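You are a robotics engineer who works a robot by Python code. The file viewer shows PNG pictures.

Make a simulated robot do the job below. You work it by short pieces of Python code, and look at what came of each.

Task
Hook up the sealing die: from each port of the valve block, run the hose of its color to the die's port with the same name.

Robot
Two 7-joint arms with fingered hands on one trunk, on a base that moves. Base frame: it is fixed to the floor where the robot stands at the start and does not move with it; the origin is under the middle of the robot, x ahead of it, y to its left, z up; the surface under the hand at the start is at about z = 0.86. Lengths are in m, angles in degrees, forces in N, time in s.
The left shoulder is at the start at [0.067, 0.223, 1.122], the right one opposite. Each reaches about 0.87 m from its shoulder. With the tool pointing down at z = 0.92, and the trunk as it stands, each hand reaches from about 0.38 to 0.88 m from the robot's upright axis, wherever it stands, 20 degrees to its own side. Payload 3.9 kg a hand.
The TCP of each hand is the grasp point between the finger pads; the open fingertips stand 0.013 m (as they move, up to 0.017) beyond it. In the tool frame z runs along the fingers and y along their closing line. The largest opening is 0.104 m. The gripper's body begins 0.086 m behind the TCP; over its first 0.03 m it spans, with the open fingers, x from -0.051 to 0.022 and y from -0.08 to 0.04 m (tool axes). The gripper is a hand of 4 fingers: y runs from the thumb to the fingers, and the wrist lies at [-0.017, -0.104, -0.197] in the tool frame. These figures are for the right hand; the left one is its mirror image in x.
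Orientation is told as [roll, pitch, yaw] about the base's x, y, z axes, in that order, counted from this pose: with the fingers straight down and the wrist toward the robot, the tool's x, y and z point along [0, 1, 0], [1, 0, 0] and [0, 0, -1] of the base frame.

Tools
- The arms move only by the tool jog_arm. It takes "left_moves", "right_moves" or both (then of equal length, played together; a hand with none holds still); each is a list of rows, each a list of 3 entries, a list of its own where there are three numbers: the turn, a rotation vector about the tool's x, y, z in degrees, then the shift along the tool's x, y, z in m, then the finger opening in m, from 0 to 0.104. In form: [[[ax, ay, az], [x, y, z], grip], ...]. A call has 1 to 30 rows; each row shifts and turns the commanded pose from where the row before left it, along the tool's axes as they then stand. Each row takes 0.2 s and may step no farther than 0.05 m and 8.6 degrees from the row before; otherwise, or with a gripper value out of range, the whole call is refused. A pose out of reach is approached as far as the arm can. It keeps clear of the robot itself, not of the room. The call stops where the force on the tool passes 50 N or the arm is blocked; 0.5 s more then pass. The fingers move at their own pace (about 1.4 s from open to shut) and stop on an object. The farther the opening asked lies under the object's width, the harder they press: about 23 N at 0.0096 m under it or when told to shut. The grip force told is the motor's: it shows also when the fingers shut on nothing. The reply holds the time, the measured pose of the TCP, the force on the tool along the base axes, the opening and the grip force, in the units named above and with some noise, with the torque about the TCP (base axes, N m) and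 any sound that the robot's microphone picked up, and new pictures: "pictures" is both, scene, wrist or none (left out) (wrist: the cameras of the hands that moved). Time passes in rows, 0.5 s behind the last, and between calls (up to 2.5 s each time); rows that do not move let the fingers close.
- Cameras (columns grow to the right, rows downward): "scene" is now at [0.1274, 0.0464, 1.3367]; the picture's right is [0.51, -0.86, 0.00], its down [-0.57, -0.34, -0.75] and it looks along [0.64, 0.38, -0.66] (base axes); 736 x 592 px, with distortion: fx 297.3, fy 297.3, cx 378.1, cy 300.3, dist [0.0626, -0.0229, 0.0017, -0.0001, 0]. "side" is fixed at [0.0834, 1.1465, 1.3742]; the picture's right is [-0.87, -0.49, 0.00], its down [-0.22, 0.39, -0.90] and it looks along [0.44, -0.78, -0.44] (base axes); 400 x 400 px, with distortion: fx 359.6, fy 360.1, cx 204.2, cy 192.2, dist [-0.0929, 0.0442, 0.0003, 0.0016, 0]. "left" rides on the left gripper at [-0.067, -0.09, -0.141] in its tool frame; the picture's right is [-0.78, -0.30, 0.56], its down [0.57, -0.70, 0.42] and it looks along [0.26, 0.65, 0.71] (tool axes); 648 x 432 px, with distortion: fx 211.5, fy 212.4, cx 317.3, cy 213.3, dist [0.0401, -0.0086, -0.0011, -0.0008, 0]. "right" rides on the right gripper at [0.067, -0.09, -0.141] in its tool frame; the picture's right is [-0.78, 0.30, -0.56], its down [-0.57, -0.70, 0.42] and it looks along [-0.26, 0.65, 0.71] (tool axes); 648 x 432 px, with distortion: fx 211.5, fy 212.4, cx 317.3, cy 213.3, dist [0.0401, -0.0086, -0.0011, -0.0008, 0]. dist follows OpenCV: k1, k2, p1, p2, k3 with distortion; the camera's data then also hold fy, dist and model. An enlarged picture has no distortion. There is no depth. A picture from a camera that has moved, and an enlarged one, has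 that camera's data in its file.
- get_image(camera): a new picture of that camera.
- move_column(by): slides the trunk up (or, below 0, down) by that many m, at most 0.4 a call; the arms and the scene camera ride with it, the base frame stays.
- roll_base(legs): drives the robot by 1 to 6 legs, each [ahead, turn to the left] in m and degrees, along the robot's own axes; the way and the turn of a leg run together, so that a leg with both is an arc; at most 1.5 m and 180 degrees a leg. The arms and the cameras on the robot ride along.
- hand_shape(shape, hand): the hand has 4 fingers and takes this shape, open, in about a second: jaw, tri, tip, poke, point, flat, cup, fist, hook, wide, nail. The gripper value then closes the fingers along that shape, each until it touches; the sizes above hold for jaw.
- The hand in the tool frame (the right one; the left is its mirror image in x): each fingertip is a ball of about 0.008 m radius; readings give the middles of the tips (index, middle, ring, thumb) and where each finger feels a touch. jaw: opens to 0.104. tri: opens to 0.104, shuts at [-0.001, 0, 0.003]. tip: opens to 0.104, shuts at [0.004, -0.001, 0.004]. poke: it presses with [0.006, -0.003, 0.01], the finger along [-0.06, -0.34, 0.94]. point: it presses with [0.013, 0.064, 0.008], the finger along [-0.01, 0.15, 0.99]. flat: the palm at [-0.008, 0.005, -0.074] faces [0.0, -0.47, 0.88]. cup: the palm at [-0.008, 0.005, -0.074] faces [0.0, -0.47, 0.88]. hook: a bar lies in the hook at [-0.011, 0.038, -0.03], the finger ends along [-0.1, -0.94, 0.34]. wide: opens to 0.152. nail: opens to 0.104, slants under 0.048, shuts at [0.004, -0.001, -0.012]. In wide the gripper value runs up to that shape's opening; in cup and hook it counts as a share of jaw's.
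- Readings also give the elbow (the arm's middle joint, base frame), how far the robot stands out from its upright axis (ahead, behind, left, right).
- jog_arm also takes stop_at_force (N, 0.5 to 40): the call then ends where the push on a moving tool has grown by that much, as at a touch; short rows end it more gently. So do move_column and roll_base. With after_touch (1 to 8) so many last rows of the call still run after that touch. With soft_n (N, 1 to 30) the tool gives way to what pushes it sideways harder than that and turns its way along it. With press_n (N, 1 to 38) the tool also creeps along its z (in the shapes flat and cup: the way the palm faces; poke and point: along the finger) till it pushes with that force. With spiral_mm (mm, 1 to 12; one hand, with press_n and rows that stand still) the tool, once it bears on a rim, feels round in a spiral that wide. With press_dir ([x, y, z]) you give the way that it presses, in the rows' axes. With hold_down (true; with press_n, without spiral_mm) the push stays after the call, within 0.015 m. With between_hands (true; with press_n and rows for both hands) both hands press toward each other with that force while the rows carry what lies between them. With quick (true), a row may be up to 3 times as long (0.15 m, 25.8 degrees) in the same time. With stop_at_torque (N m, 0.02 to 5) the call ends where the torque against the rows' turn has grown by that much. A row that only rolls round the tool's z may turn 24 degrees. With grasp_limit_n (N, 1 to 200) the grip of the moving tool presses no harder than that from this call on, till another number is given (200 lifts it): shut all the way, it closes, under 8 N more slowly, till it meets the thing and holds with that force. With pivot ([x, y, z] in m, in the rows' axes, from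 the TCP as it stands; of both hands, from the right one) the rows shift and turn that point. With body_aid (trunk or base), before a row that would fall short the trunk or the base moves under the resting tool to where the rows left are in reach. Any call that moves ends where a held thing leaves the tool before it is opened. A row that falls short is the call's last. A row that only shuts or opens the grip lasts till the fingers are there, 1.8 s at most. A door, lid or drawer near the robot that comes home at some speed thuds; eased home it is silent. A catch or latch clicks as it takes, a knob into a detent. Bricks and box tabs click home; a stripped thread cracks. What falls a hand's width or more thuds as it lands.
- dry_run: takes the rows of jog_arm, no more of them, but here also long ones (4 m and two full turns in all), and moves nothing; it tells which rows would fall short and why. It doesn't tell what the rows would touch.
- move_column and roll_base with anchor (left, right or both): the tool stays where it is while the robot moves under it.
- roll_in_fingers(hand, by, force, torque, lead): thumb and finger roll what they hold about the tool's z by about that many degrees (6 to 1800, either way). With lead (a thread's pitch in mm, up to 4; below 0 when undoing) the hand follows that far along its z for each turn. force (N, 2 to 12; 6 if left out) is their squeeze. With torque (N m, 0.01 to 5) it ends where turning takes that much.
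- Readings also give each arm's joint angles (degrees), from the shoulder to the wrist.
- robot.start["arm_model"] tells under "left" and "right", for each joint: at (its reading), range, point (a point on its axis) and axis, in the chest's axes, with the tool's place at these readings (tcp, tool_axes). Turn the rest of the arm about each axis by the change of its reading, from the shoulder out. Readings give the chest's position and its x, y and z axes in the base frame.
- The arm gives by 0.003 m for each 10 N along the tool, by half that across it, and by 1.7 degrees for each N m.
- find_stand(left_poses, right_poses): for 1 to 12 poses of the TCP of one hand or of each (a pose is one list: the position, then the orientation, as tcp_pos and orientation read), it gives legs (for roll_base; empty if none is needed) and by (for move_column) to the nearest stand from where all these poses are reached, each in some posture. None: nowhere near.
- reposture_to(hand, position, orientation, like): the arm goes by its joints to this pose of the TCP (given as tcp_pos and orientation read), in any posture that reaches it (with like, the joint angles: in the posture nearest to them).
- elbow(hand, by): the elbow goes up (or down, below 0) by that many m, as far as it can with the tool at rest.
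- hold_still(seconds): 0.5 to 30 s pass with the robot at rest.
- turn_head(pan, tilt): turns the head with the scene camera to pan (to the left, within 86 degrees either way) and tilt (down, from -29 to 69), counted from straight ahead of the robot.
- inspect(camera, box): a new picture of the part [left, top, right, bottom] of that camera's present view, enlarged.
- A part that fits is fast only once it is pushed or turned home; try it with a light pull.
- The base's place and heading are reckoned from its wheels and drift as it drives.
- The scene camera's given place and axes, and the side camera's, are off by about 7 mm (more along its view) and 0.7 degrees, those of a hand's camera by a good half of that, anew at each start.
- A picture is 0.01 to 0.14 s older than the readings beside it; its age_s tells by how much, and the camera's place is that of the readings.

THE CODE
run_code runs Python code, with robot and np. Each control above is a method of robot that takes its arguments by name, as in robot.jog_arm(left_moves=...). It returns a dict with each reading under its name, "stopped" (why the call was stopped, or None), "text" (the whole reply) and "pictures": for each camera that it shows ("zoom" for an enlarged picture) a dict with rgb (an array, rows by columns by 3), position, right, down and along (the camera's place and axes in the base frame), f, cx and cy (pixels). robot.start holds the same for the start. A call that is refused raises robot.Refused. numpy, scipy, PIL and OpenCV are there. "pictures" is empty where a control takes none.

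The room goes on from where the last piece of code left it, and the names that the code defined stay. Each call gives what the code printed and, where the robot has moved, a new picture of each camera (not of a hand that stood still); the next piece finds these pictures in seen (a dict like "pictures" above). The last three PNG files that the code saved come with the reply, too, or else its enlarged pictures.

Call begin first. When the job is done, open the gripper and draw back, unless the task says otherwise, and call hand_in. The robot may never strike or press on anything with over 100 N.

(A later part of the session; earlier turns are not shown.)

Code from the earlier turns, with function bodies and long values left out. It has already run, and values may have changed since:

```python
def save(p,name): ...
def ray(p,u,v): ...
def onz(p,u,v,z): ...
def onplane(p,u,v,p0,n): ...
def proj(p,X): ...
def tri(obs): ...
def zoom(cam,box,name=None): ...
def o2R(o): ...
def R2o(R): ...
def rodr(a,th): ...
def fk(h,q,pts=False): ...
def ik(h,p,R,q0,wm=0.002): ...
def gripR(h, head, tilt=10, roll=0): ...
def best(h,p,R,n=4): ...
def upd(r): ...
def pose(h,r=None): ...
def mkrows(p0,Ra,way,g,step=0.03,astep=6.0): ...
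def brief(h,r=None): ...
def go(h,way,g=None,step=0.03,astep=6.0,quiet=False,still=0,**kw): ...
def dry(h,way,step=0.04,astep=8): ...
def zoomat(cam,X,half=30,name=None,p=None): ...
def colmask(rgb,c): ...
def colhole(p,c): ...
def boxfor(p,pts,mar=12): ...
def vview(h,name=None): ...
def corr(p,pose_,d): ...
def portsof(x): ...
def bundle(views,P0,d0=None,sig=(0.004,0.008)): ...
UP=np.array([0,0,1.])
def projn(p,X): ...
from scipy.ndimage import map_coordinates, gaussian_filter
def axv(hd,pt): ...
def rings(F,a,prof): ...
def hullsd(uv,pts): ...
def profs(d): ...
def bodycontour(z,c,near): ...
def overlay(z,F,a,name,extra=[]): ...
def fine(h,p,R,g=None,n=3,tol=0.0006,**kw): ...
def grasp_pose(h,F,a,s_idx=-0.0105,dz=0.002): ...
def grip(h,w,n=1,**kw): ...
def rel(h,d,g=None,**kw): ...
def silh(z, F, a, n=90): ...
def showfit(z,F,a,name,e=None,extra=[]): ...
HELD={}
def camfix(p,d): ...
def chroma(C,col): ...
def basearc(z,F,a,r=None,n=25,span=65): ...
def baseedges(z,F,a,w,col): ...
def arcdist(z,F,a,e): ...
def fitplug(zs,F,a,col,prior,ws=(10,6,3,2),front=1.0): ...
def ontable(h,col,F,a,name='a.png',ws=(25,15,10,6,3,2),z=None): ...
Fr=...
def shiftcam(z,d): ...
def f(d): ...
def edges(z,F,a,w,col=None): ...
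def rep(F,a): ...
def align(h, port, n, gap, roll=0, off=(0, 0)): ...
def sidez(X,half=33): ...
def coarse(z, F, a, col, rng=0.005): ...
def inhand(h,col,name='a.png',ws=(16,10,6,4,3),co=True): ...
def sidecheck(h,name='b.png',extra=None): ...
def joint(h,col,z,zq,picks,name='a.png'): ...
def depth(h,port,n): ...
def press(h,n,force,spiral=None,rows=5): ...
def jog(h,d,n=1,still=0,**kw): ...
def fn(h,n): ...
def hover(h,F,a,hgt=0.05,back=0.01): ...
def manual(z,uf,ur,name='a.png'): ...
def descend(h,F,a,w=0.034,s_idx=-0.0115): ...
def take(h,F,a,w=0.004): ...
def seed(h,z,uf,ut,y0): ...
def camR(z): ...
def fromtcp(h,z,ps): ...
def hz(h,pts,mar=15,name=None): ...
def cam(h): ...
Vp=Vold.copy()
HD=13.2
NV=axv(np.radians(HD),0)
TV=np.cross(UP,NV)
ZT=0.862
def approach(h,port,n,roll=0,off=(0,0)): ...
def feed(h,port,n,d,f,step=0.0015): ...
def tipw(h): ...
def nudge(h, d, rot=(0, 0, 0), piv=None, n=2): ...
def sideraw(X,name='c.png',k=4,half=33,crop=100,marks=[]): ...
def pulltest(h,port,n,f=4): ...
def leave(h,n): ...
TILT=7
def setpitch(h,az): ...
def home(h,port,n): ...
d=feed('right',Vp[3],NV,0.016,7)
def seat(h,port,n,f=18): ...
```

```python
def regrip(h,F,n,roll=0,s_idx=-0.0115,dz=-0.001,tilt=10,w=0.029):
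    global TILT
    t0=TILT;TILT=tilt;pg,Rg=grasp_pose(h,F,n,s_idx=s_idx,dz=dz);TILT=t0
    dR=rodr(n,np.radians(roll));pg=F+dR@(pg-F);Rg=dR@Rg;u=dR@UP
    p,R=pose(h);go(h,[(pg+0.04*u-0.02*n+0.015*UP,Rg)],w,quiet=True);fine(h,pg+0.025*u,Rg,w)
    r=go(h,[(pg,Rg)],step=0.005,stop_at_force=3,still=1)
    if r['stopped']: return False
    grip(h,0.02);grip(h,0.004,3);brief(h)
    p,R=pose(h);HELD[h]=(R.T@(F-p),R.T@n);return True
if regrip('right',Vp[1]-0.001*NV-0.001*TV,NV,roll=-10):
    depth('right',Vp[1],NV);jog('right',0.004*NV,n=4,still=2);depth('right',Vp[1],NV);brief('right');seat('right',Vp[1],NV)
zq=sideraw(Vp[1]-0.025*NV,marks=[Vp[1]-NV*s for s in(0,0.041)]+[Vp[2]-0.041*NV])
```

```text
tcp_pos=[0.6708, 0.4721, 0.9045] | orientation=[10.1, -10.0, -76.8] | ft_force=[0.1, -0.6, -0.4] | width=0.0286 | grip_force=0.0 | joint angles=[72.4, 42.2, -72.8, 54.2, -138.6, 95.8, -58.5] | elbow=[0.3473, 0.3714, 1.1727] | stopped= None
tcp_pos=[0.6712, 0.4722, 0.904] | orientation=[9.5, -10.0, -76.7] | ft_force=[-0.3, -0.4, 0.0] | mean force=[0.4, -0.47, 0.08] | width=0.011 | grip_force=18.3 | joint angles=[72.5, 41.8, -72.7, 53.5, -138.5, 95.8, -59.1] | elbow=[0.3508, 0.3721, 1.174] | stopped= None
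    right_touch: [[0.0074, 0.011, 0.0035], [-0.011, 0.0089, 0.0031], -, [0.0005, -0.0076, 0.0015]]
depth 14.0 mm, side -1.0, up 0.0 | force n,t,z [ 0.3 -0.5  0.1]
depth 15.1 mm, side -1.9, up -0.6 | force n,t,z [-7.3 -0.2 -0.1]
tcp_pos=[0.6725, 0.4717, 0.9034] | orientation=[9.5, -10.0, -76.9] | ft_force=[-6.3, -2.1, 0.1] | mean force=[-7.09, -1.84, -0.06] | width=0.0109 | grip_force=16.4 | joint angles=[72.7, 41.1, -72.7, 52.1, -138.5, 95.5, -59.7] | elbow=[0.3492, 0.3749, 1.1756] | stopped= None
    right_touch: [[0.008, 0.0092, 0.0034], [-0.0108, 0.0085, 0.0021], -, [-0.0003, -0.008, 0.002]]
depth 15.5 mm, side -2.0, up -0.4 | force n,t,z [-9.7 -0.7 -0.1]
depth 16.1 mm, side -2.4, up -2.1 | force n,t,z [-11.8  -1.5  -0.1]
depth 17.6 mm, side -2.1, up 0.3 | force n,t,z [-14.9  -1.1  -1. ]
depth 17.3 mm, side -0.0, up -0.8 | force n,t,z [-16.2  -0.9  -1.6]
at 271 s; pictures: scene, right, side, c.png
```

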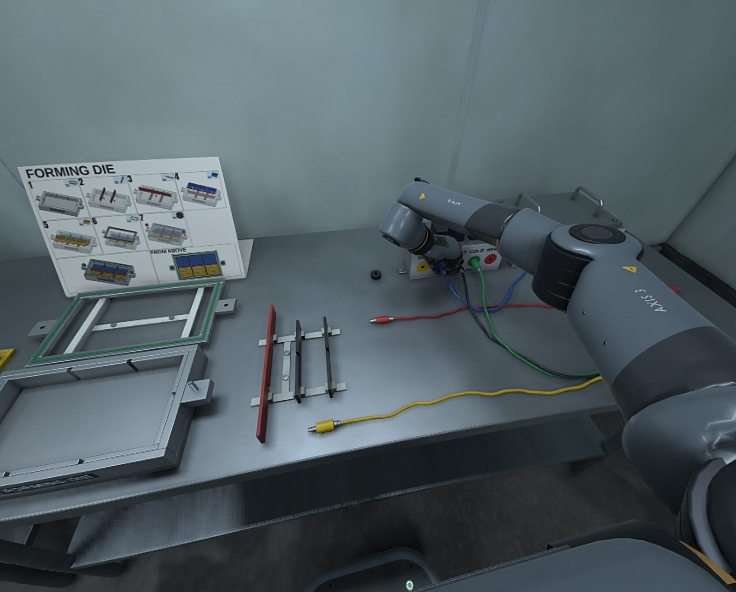

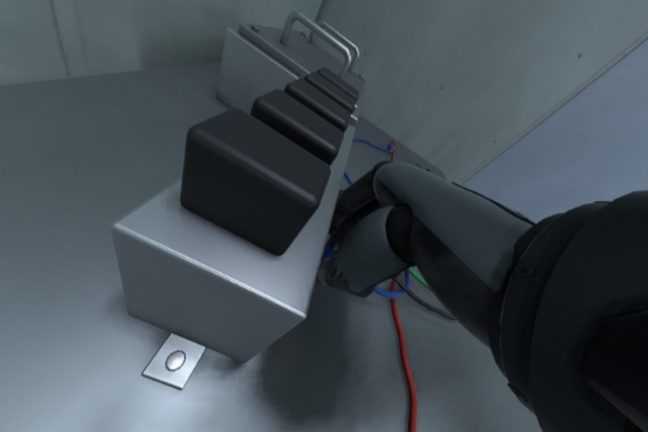

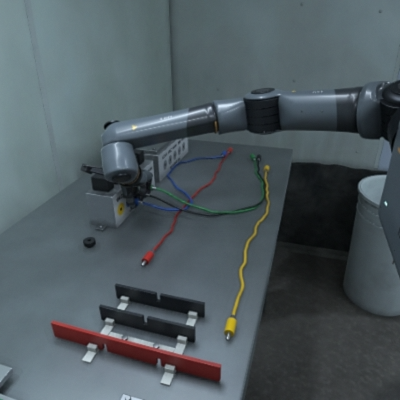

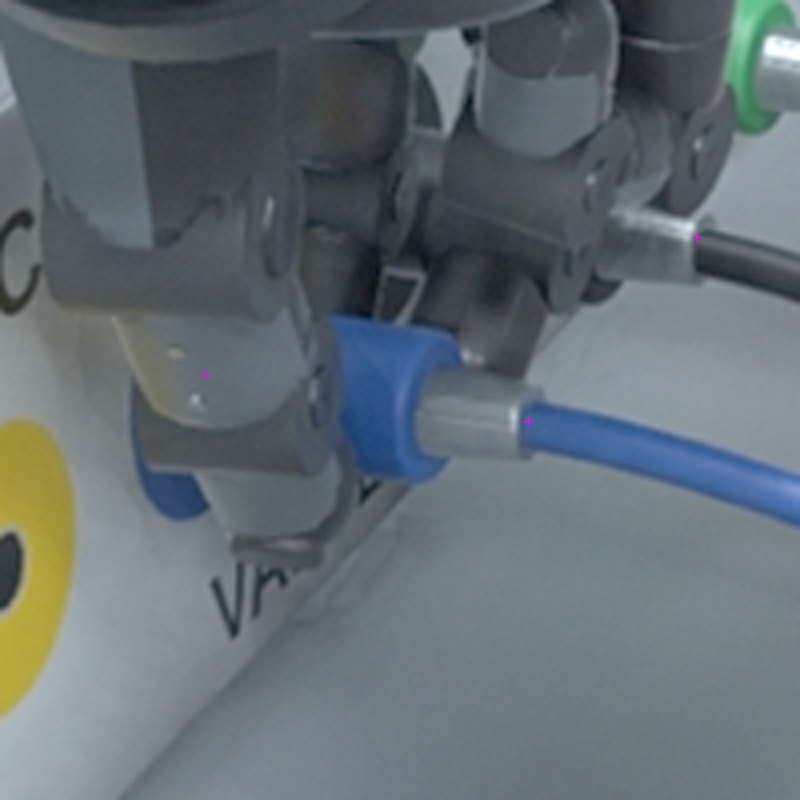

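```python
jog('right',-0.007*NV,n=4,still=2);depth('right',Vp[1],NV)
leave('right',NV)
z=hz('right',[Vp[3]+0.015*NV,Vp[3]-0.04*NV,Vp[1]-0.04*NV,Vp[1]],10,'b.png')
ph,Rh=hover('right',Fr,TV,0.07)
go('right',[(np.array([0.55,0.55,0.99]),gripR('right',60)),(ph,Rh)],0.034)
z=hz('right',[Fr+0.015*TV,Fr-0.035*TV],25)
Fr,ar,z=ontable('right','red',coarse(z,Fr,TV,'red',0.008),TV,'a.png',ws=(10,6,3,2),z=z)
```

```text
depth 17.2 mm, side -1.9, up -0.5 | force n,t,z [-5.1 -1.2  0.4]
tcp_pos=[0.5187, 0.6126, 0.9482] | orientation=[6.9, -0.2, 13.4] | ft_force=[0.2, -0.5, 0.3] | width=0.0312 | grip_force=0.1 | joint angles=[70.3, 71.3, -73.8, 105.6, -119.8, 53.8, -115.1] | elbow=[0.2997, 0.2442, 1.2288] | stopped= None
red F [0.5115 0.6402 0.871 ] head 101.2 pitch 1.0
at 282 s; pictures: scene, right, side, b.png, a.png
```

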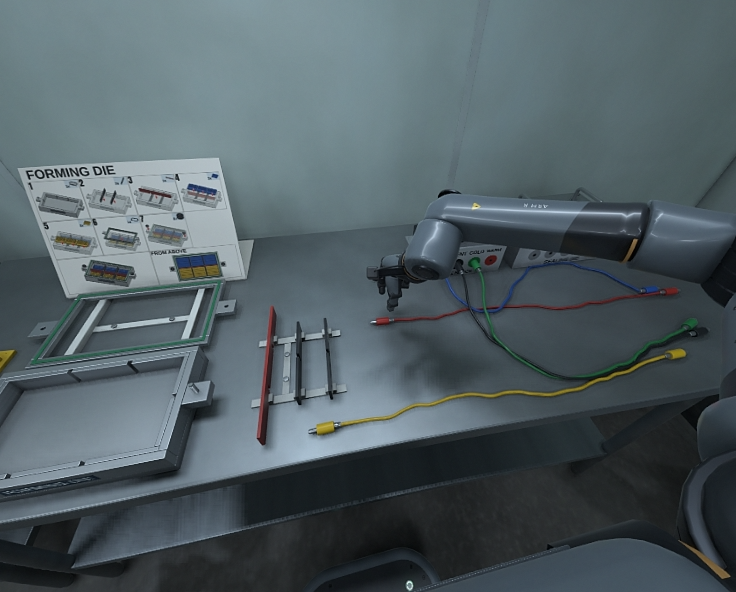

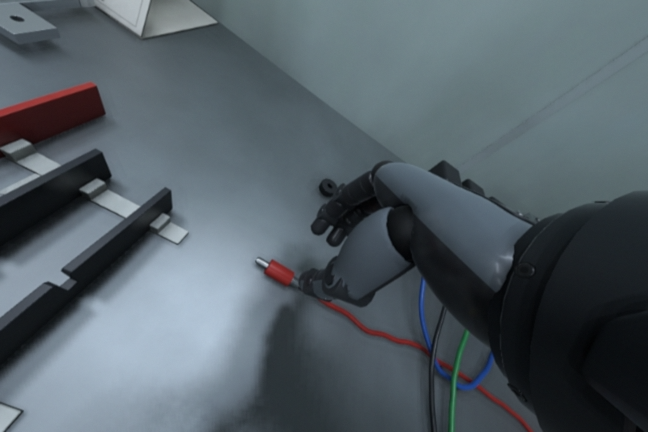

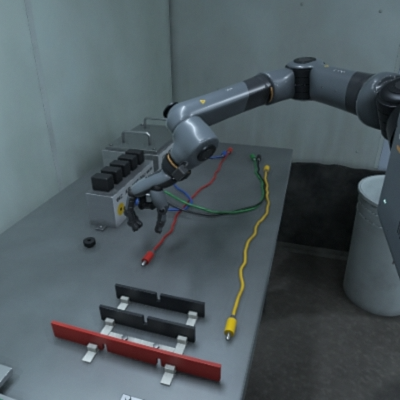

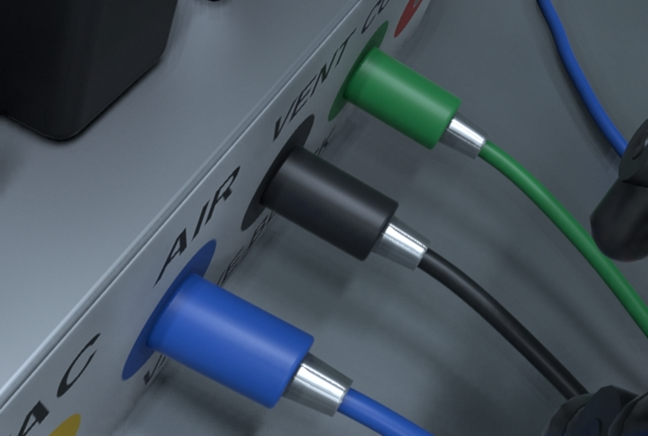

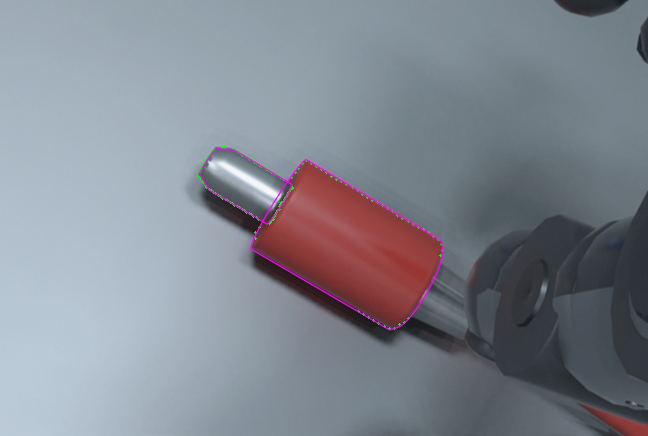

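```python
O=np.zeros(3)
def NT(n,t,z): return NV*n+TV*t+UP*z
print('port n,t',Vp[4]@NV,Vp[4]@TV,'red',Fr@NV,Fr@TV)
pg,Rg=descend('right',Fr,ar)
take('right',Fr,ar)
r=rel('right',[0,0,0.03],step=0.008,quiet=True)
p,R=pose('right')
go('right',[(p+0.04*UP-0.04*NV,R),(NT(0.53,0.44,0.96),gripR('right',75,TILT)),(NT(0.56,0.33,0.97),gripR('right',40,TILT))],step=0.015,astep=4)
```

```text
port n,t 0.7821512506476055 0.1614606635356575 red 0.6441539091494104 0.5064866280551075
tcp_pos=[0.5135, 0.6216, 0.8749] | orientation=[7.1, 0.3, 11.1] | ft_force=[0.9, 0.5, 0.4] | width=0.0313 | grip_force=0.1 | joint angles=[65.2, 64.3, -76.5, 101.8, -130.1, 52.1, -106.9] | elbow=[0.3114, 0.2591, 1.1949] | stopped= stopped in row 10 (right hand): the force on the tool changed by as much as was asked; the commanded pose now lies on the row's line, as far along as the tool got
    right_touch: [-, [-0.0158, 0.0222, 0.0131], -, -]
    stopped in row 10 (right hand): the force on the tool changed by as much as was asked; the commanded pose now lies on the row's line, as far along as the tool got
expected z 0.8746122861974187
tcp_pos=[0.5143, 0.6212, 0.8754] | orientation=[7.4, 0.3, 11.3] | ft_force=[0.0, 0.1, 1.4] | mean force=[0.02, 0.19, 0.8] | width=0.0107 | grip_force=17.4 | joint angles=[65.1, 64.5, -76.5, 101.7, -129.8, 51.4, -107.3] | elbow=[0.3126, 0.2584, 1.1949] | stopped= None
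    right_touch: [[0.0083, 0.0078, 0.0057], [-0.0108, 0.008, 0.0042], -, [0.0001, -0.0087, 0.0044]]
held (array([0.0185, 0.001 , 0.0069]), array([0.9937, 0.0018, 0.1123]))
tcp_pos=[0.47, 0.4486, 0.9673] | orientation=[7.0, 0.0, -50.1] | ft_force=[-0.2, -0.1, -0.3] | width=0.0108 | grip_force=17.4 | joint angles=[66.0, 85.2, -68.4, 121.3, -123.0, 92.2, -59.4] | elbow=[0.2524, 0.1932, 1.2514] | stopped= None
    right_touch: [[0.008, 0.0081, 0.0056], [-0.0112, 0.0084, 0.0038], -, [0.0003, -0.0085, 0.0041]]
at 295 s; pictures: scene, right, side
```

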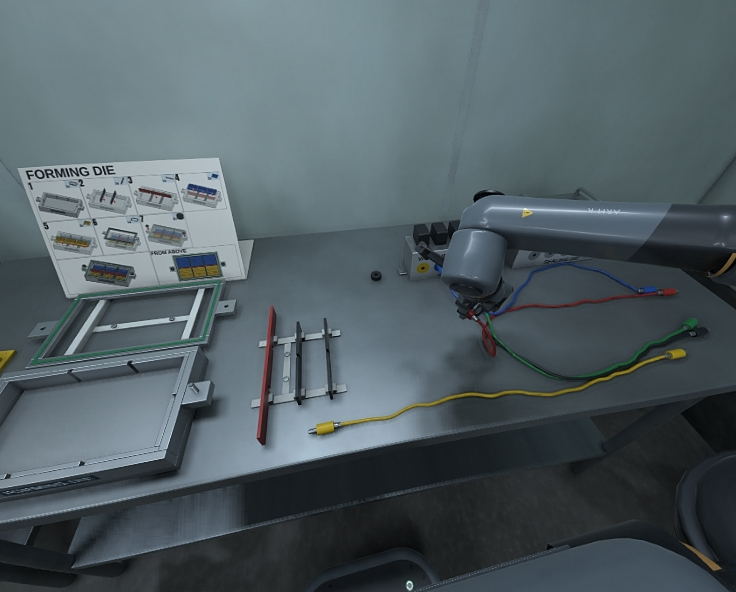

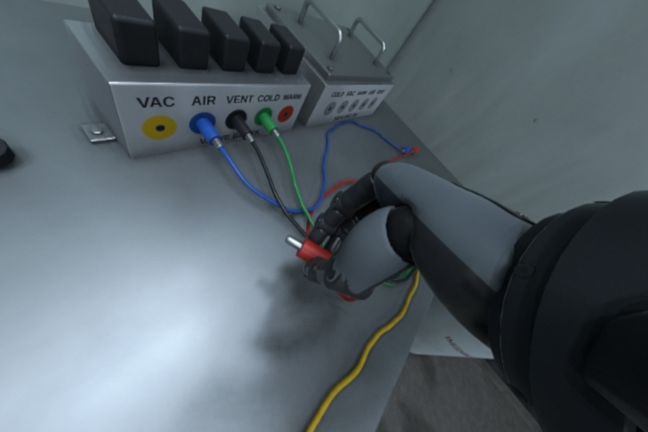

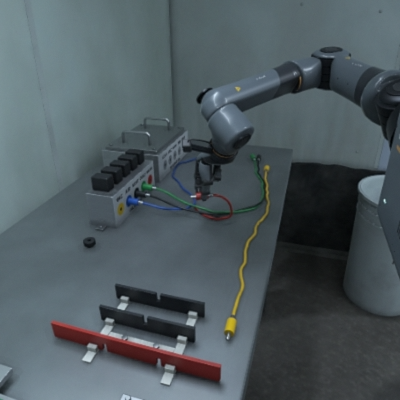

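```python
p1,R1=align('right',Vp[4],NV,0.05)
go('right',[(NT(0.60,0.22,0.965),gripR('right',20,TILT)),(p1+[0,0,0.045],R1),(p1+0.015*UP,R1)],step=0.015,astep=4)
z=inhand('right','red',ws=(10,6,4,3));zq=sidecheck('right')
```

```text
tcp_pos=[0.645, 0.3173, 0.9226] | orientation=[6.7, -0.2, -76.6] | ft_force=[0.3, -0.3, 0.5] | width=0.0108 | grip_force=17.2 | joint angles=[65.0, 69.9, -70.8, 69.8, -124.3, 85.2, -68.3] | elbow=[0.2976, 0.2389, 1.2138] | stopped= None
    right_touch: [[0.0072, 0.0084, 0.006], [-0.0104, 0.0067, 0.0041], -, [-0.0005, -0.0089, 0.0046]]
tips [[0.0078, 0.0127, 0.0041], [-0.0109, 0.013, 0.0043], [0.0, -0.0156, 0.0019]] y0 -0.0014
in hand F [ 0.0176 -0.0015  0.0086] axis [0.9948 0.0182 0.1002] tip [ 0.0326 -0.0013  0.0102] pitch in base 0.9
at 301 s; pictures: scene, right, side, a.png, b.png
```

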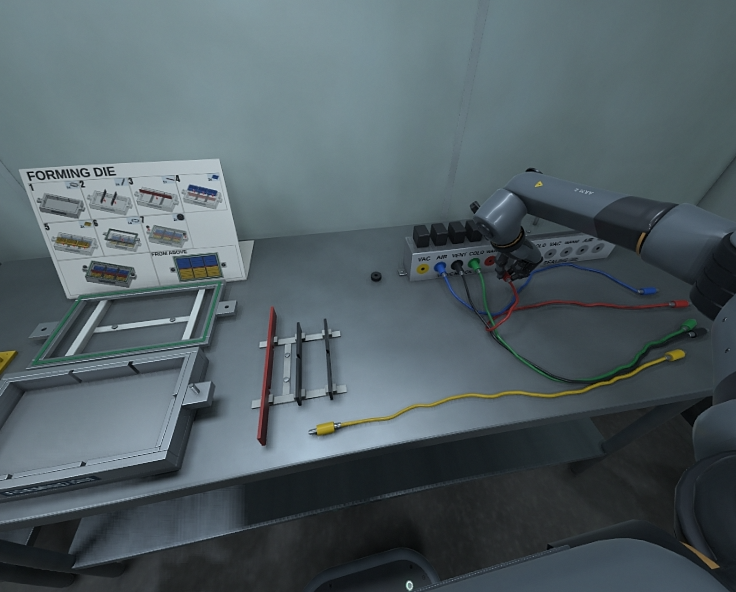

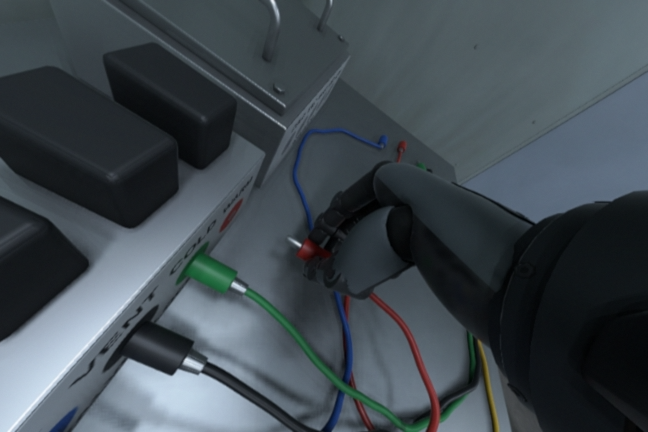

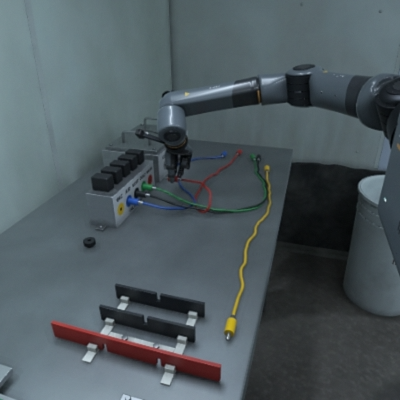

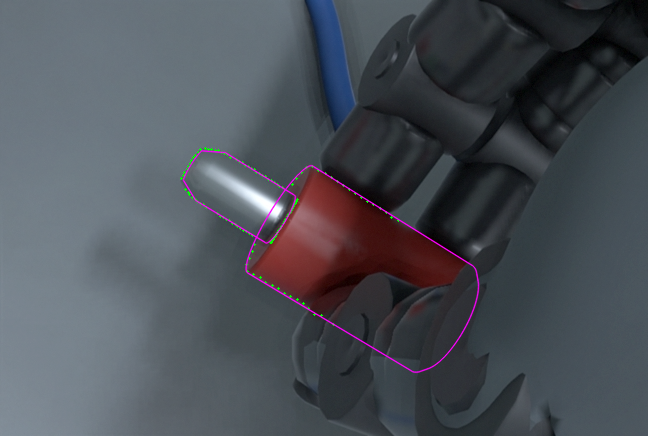

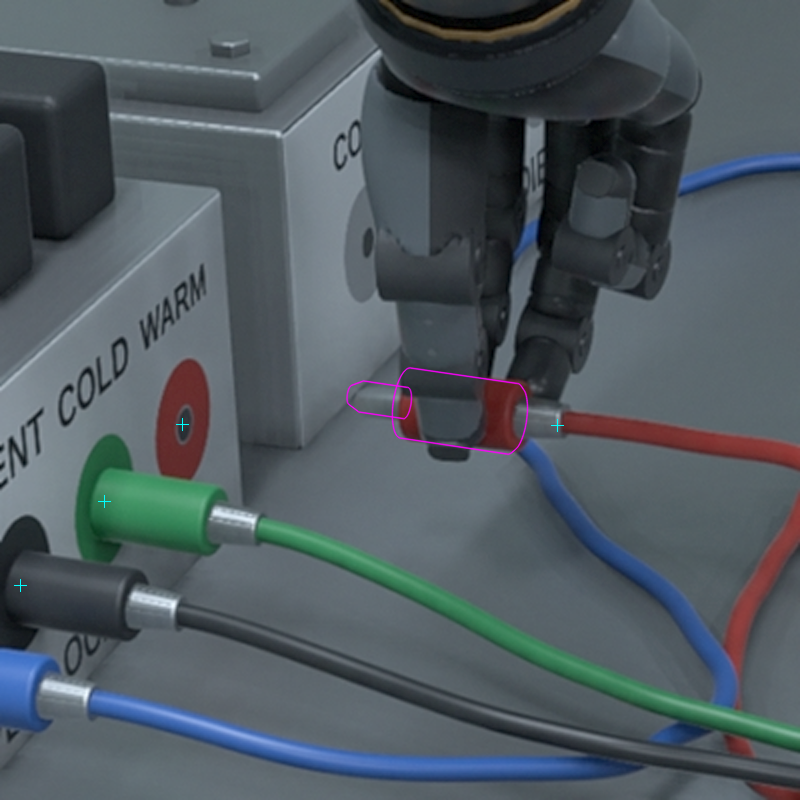

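```python
setpitch('right',0.14)
p1,R1=approach('right',Vp[4],NV,off=(0,0.001));brief('right')
zq=sideraw(Vp[4]-0.025*NV,marks=[Vp[4]-NV*s for s in(0,0.005,0.01,0.02,0.05,0.06)])
```

```text
depth -6.4 mm, side 1.3, up 3.2 | force n,t,z [ 0.5 -0.6 -0.4]
tcp_pos=[0.6857, 0.3263, 0.9102] | orientation=[7.9, 0.0, -76.1] | ft_force=[0.6, -0.5, -0.4] | width=0.0116 | grip_force=17.6 | joint angles=[66.7, 61.9, -70.1, 56.5, -126.3, 81.8, -72.9] | elbow=[0.318, 0.2736, 1.1955] | stopped= None
    right_touch: [[0.0085, 0.0085, 0.0051], [-0.0103, 0.0065, 0.0043], -, [0.0001, -0.009, 0.0038]]
at 305 s; pictures: scene, right, side, c.png
```

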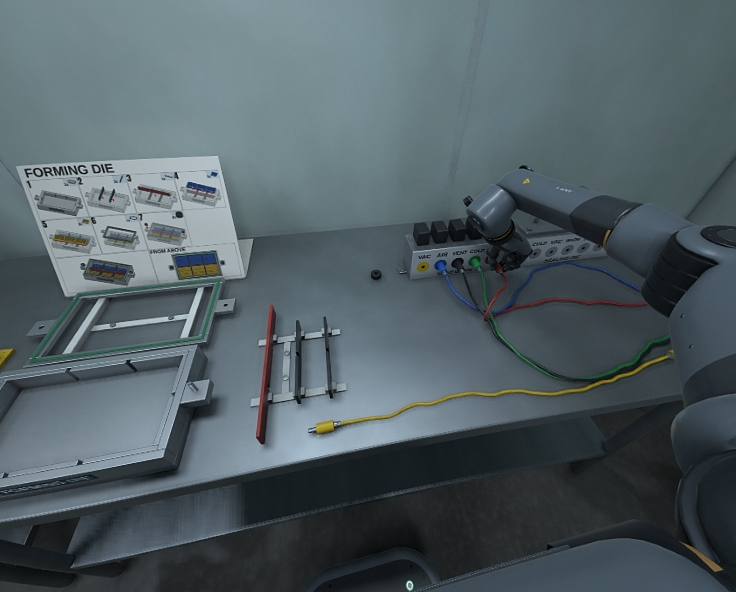

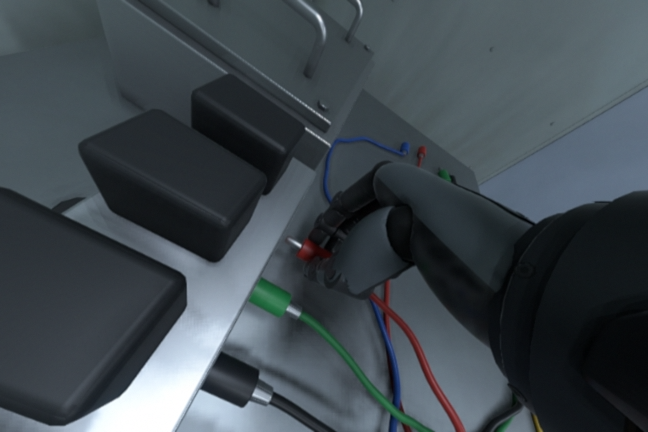

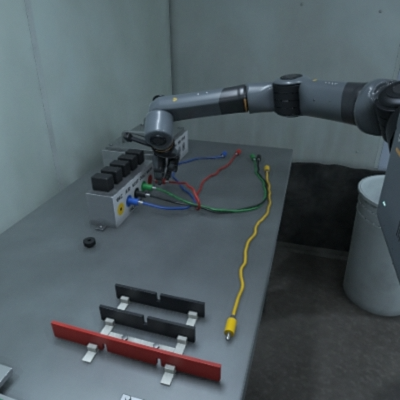

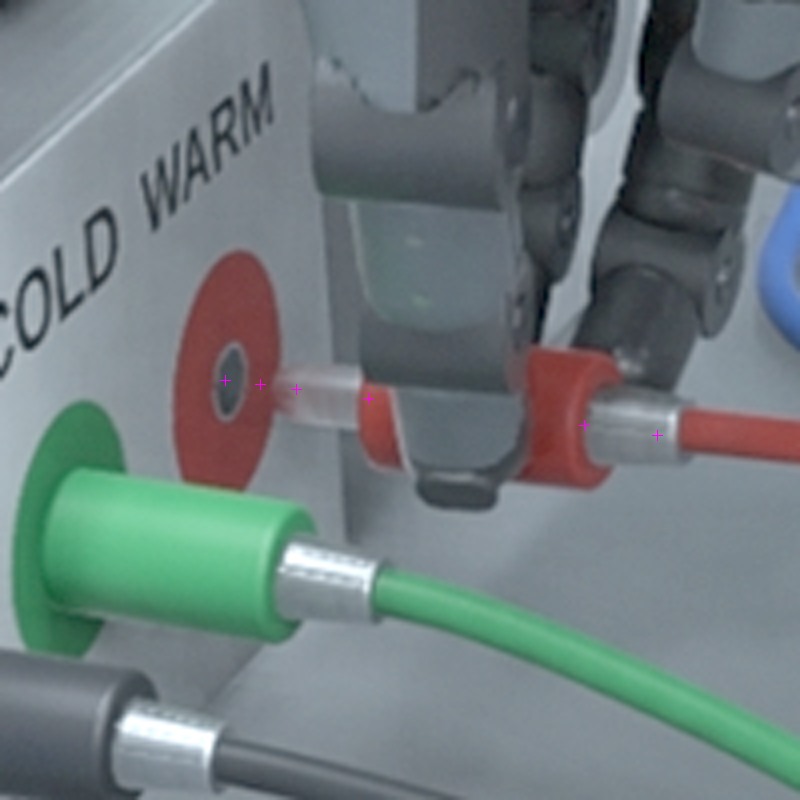

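```python
nudge('right',0.0004*UP,-1*TV)
d=feed('right',Vp[4],NV,0.016,7)
if d>0.005: print('snap:',home('right',Vp[4],NV))
zq=sideraw(Vp[4]-0.025*NV,marks=[Vp[4]-NV*s for s in(0,0.041)]+[Vp[3]-0.041*NV])
```

```text
tcp_pos=[0.6953, 0.3279, 0.9098] | orientation=[8.9, -0.2, -76.0] | ft_force=[1.0, 0.2, -0.8] | width=0.0052 | grip_force=16.7 | joint angles=[67.2, 60.2, -70.1, 54.0, -127.0, 80.6, -73.1] | elbow=[0.3243, 0.2824, 1.1913] | stopped= stopped in row 10 (right hand): the held thing left the tool; the commanded pose is now the measured one
    stopped in row 10 (right hand): the held thing left the tool; the commanded pose is now the measured one
depth 3.4 mm, side 0.7, up 3.4 | force n,t,z [ 1.  -0.  -0.8]
at 309 s; pictures: scene, right, side, c.png
```

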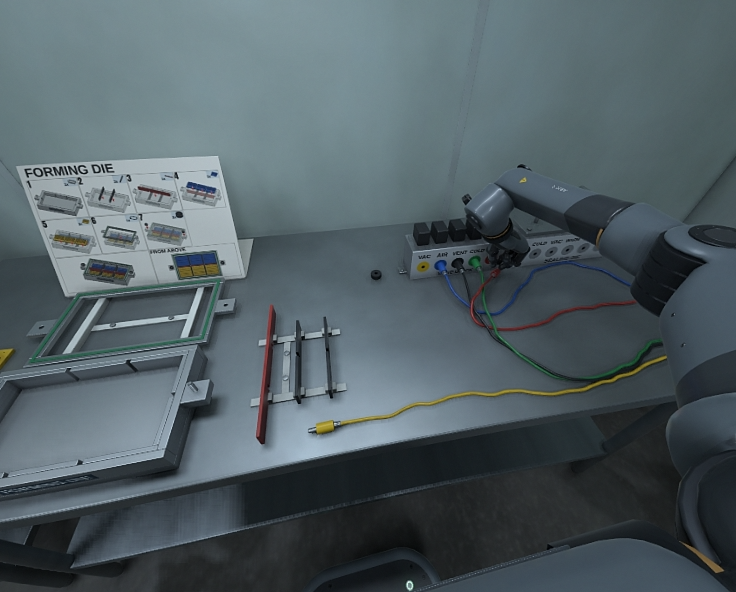

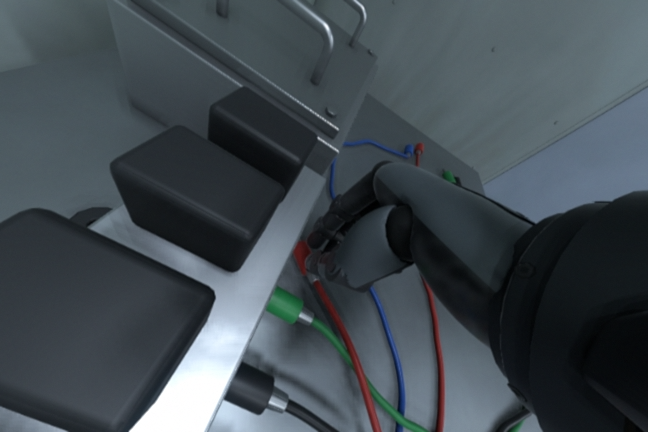

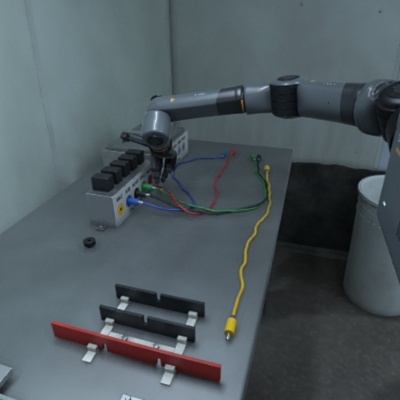

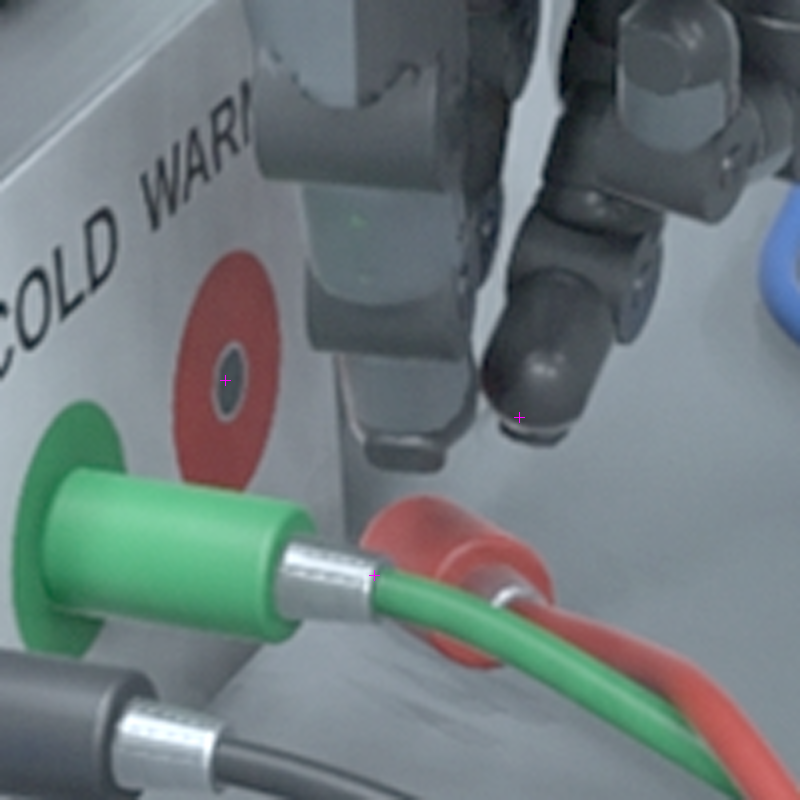

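```python
rel('right',-0.02*NV+0.03*UP,quiet=True);rel('right',-0.05*NV+0.02*UP,0.034)
z=hz('right',[Vp[4]+0.01*NV,Vp[4]-0.1*NV-0.04*UP,Vp[4]-0.04*UP-0.04*TV,Vp[3]],15,'a.png')
zoom('scene',[450,230,550,310],'b.png');zq=sidez(Vp[4]-0.03*NV-0.02*UP);save(zq,'c.png')
```

```text
tcp_pos=[0.6292, 0.3122, 0.962] | orientation=[9.0, -0.2, -76.0] | ft_force=[0.6, 0.5, 0.6] | width=0.0315 | grip_force=0.1 | joint angles=[66.3, 77.3, -69.1, 79.1, -122.8, 87.6, -67.1] | elbow=[0.2813, 0.2183, 1.2285] | stopped= None
at 311 s; pictures: scene, right, side, a.png, b.png, c.png
```

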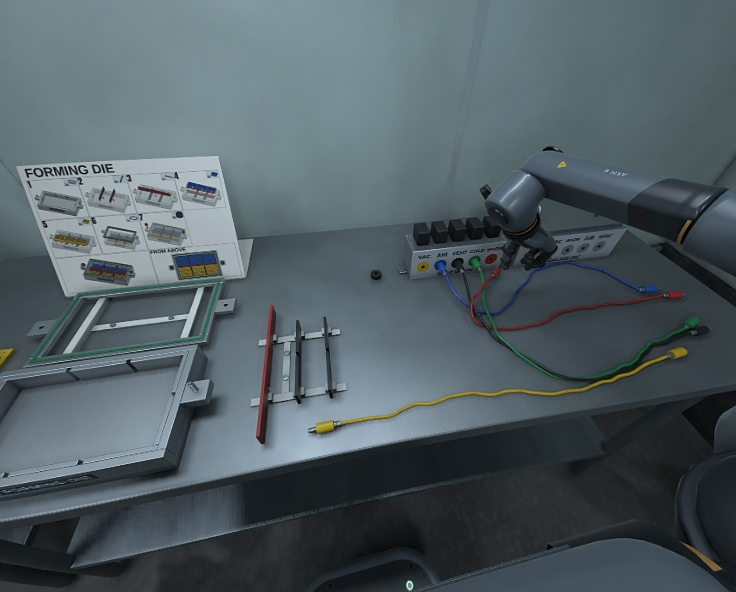

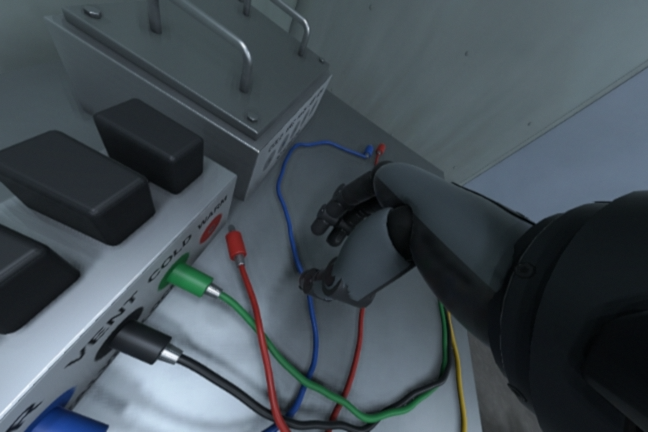

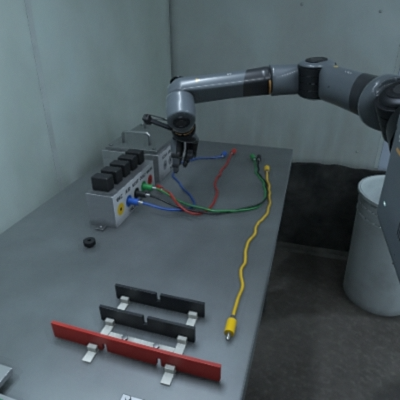

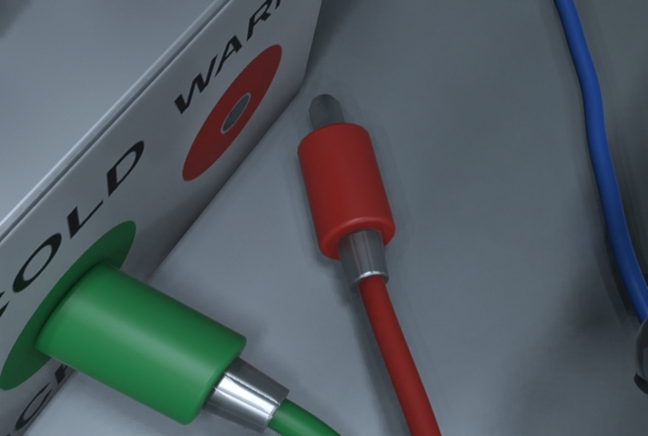

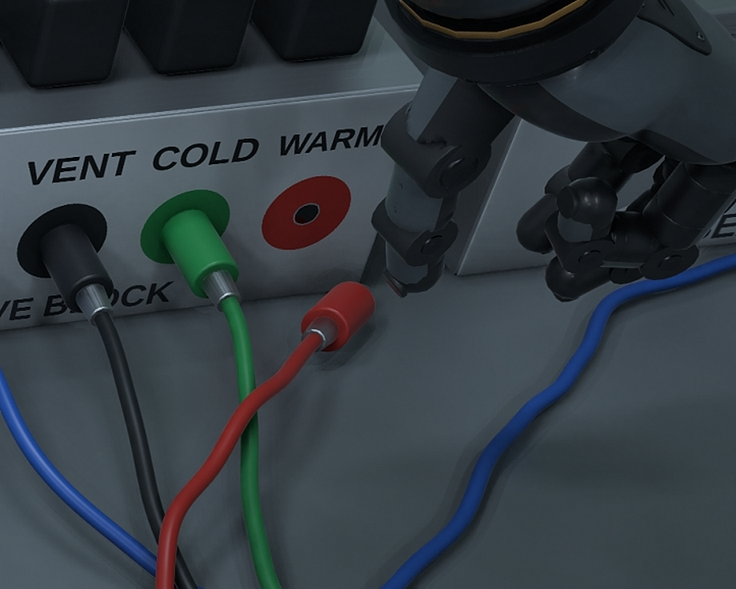

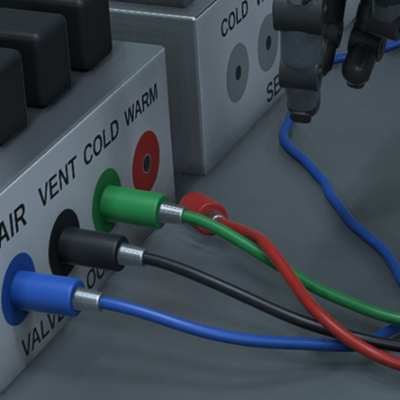

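```python
def nt(X): return np.array([X@NV,X@TV,X[2]]).round(4)
zs=zoom('scene',[450,230,550,310]);o=colhole(zs,'red');print(o,projn(zs,Vp[4]));zs=shiftcam(zs,np.array(o)-projn(zs,Vp[4]))
print(projn(zs,Vp[3]-0.041*NV),projn(zs,Vp[2]-0.041*NV))
E,res=tri([(z,372,279),(zs,315,339),(zq,219,219)]);print(nt(E),res)
T=onz(z,323,104,ZT+0.005);print(nt(T),np.linalg.norm(T-E))
a=(T-E)/np.linalg.norm(T-E);F=E+0.041*a
F,a=fitplug([z],F,a,'red',lambda F,a:list((F-0.041*a-E)/0.002),(12,8,5,3));print(nt(F),nt(a));showfit(z,F,a,'a.png',fitplug.E[0]);overlay(zs,F,a,'b.png');overlay(zq,F,a,'c.png')
```

```text
(306.0451680672269, 213.54096638655463) [318.5413 246.7439]
[231.2783 298.4102] [103.8976 314.174 ]
[0.7387 0.1716 0.879 ] [0.0006, 0.0007, 0.0008]
[0.7749 0.1321 0.867 ] 0.05500669678524058
[0.7668 0.1397 0.865 ] [ 0.6585 -0.7331 -0.1702]
at 311 s; pictures: a.png, b.png, c.png
```

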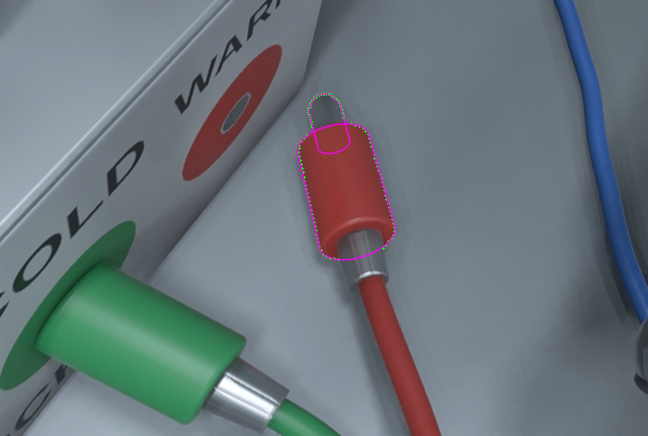

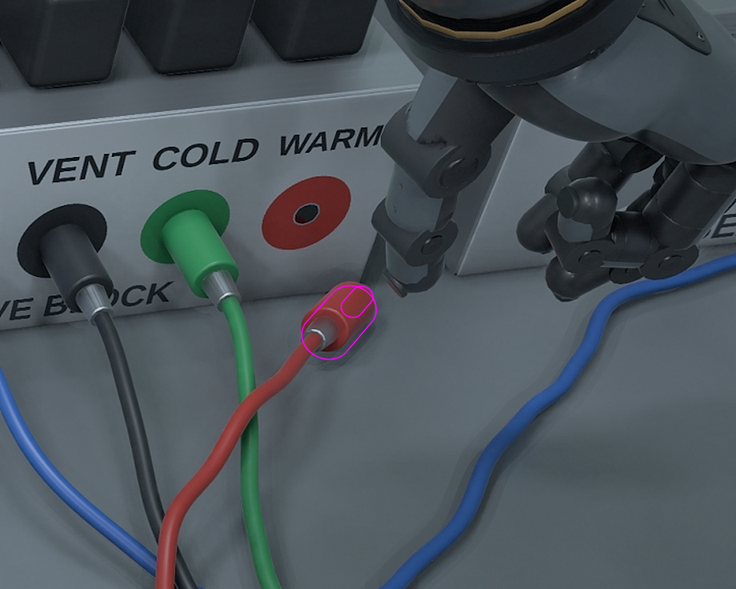

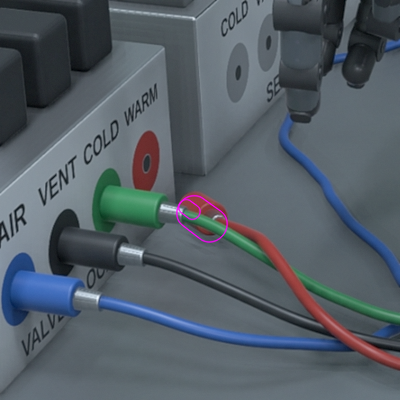

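```python
from scipy.ndimage import distance_transform_edt as edt
def trace(za,pts,zb_,col,zr=(0.862,0.915)):
    D=edt(colmask(zb_['rgb'],col));out=[]
    for uv in pts:
        zz_=np.arange(*zr,0.0005);X=np.array([onz(za,*uv,h_) for h_ in zz_]);U=projn(zb_,X);d=map_coordinates(D,[U[:,1],U[:,0]],order=1,mode='constant')
        out.append(X[d.argmax()]);print(col,uv,nt(out[-1]),round(d.max(),1))
    return np.array(out)
z=hz('right',[NT(0.76,0.15,0.87),NT(0.58,0.3,0.87),NT(0.7,0.27,0.9),NT(0.6,0.2,0.87)],10,'a.png')
zs2=zoom('scene',[445,255,545,335],'b.png');o=colhole(zs2,'red');print(o)
SC_D=np.array([306.045-318.541,213.541-246.744])/zs['f'];zs2=shiftcam(zs2,SC_D*zs2['f'])
zq2=sidez(NT(0.66,0.23,0.88),40);save(zq2,'c.png')
RH=trace(zs,[(285,374),(250,403),(228,440),(205,478),(178,510),(166,545)],zq2,'red')
GH=trace(zs,[(238,330),(247,380),(249,460),(253,520),(266,575)],zq2,'green')
```

```text
(342.20518207282913, 30.01575630252101)
red (285, 374) [0.7112 0.1999 0.89  ] 3.1
red (250, 403) [0.6922 0.2238 0.8975] 4.4
red (228, 440) [0.6791 0.2369 0.8945] 4.9
red (205, 478) [0.6665 0.2499 0.891 ] 4.7
red (178, 510) [0.6545 0.2646 0.8905] 4.9
red (166, 545) [0.6427 0.2731 0.8875] 5.4
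green (238, 330) [0.7271 0.2128 0.899 ] 3.9
green (247, 380) [0.7078 0.2166 0.893 ] 4.5
green (249, 460) [0.6742 0.23   0.8885] 1.2
green (253, 520) [0.6538 0.2358 0.881 ] 4.9
green (266, 575) [0.6316 0.2408 0.8785] 5.0
at 311 s; pictures: scene, side, a.png, b.png, c.png
```

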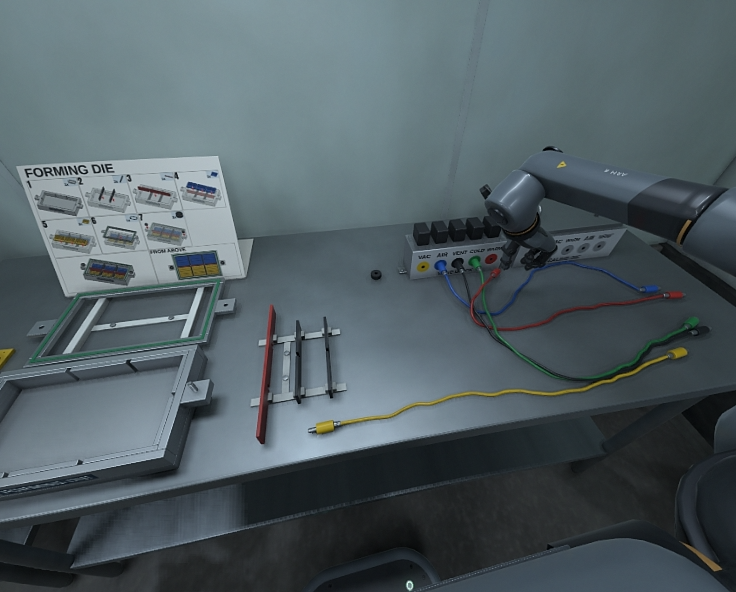

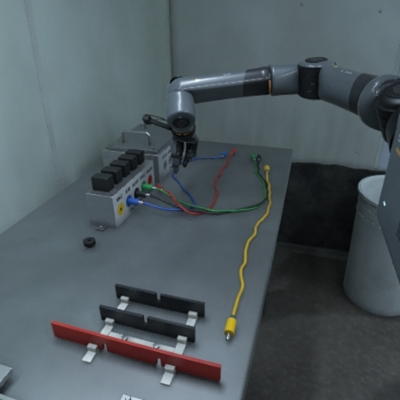

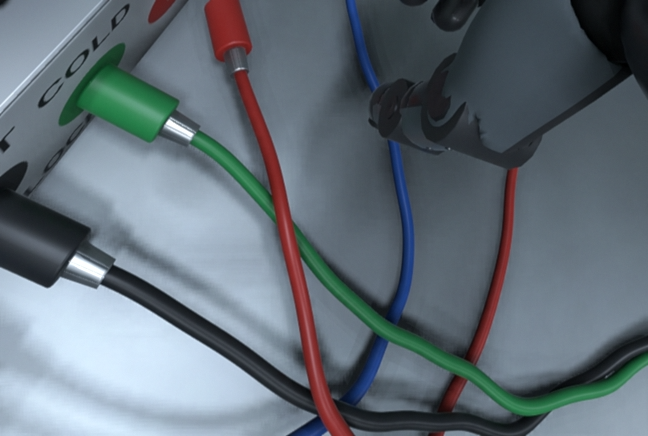

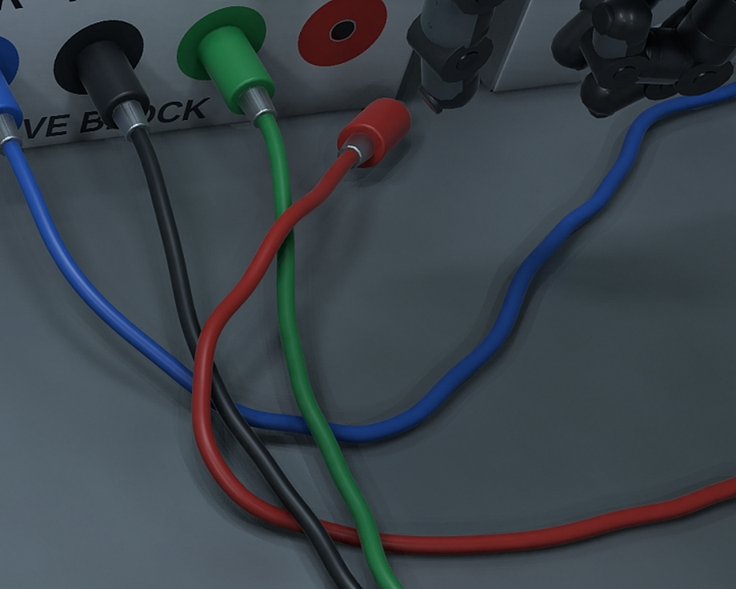

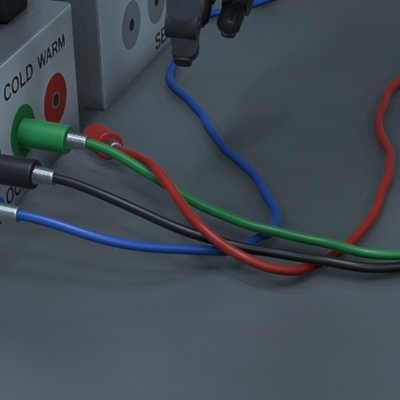

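```python
Xp=NT(0.664,0.253,0.891);Rp=gripR('right',HD-42,0);pp=Xp+0.003*UP-Rp@np.array([-0.001,0.001,0])
dry('right',[(pp+0.06*UP,Rp),(pp,Rp)])
```

```text
8 every row is in reach
right fingertips at the last pose, as now bent (base frame): [[0.585, 0.373, 0.888], [0.567, 0.382, 0.888], [0.565, 0.419, 0.946], [0.6, 0.42, 0.889]]
at 311 s; pictures: scene, side
```

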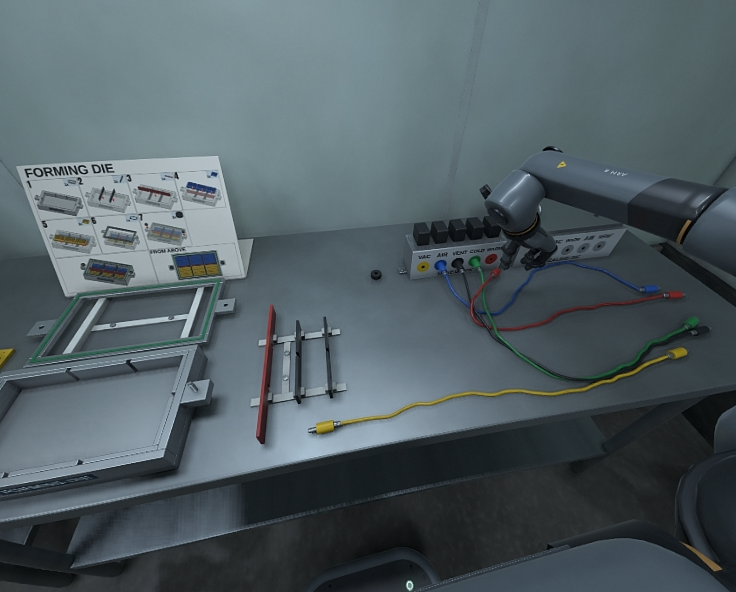

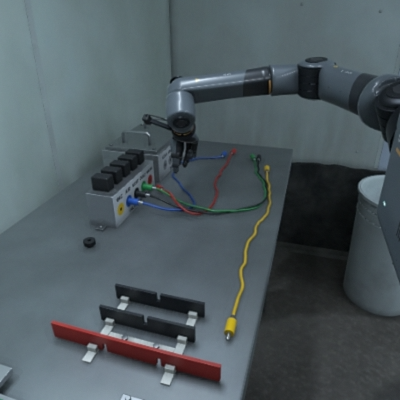

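```python
Rp=gripR('right',HD-42,6);pp=Xp+0.0025*UP-Rp@np.array([-0.001,0.001,0])
go('right',[(pp+0.07*UP,Rp)],0.018,quiet=True);fine('right',pp+0.02*UP,Rp)
go('right',[(pp,Rp)],step=0.004,stop_at_force=2.5,still=1)
z=hz('right',[Xp],40,'a.png');zq=sidez(Xp);save(zq,'b.png');zoom('scene',[445,265,525,329],'c.png');
```

```text
tcp_pos=[0.5878, 0.3961, 0.8932] | orientation=[6.1, 0.0, -118.6] | ft_force=[0.1, 0.7, -0.1] | width=0.0158 | grip_force=0.1 | joint angles=[72.4, 53.2, -81.3, 55.4, -107.2, 105.0, -28.8] | elbow=[0.3386, 0.3193, 1.1955] | stopped= None
at 318 s; pictures: scene, right, side, a.png, b.png, c.png
```

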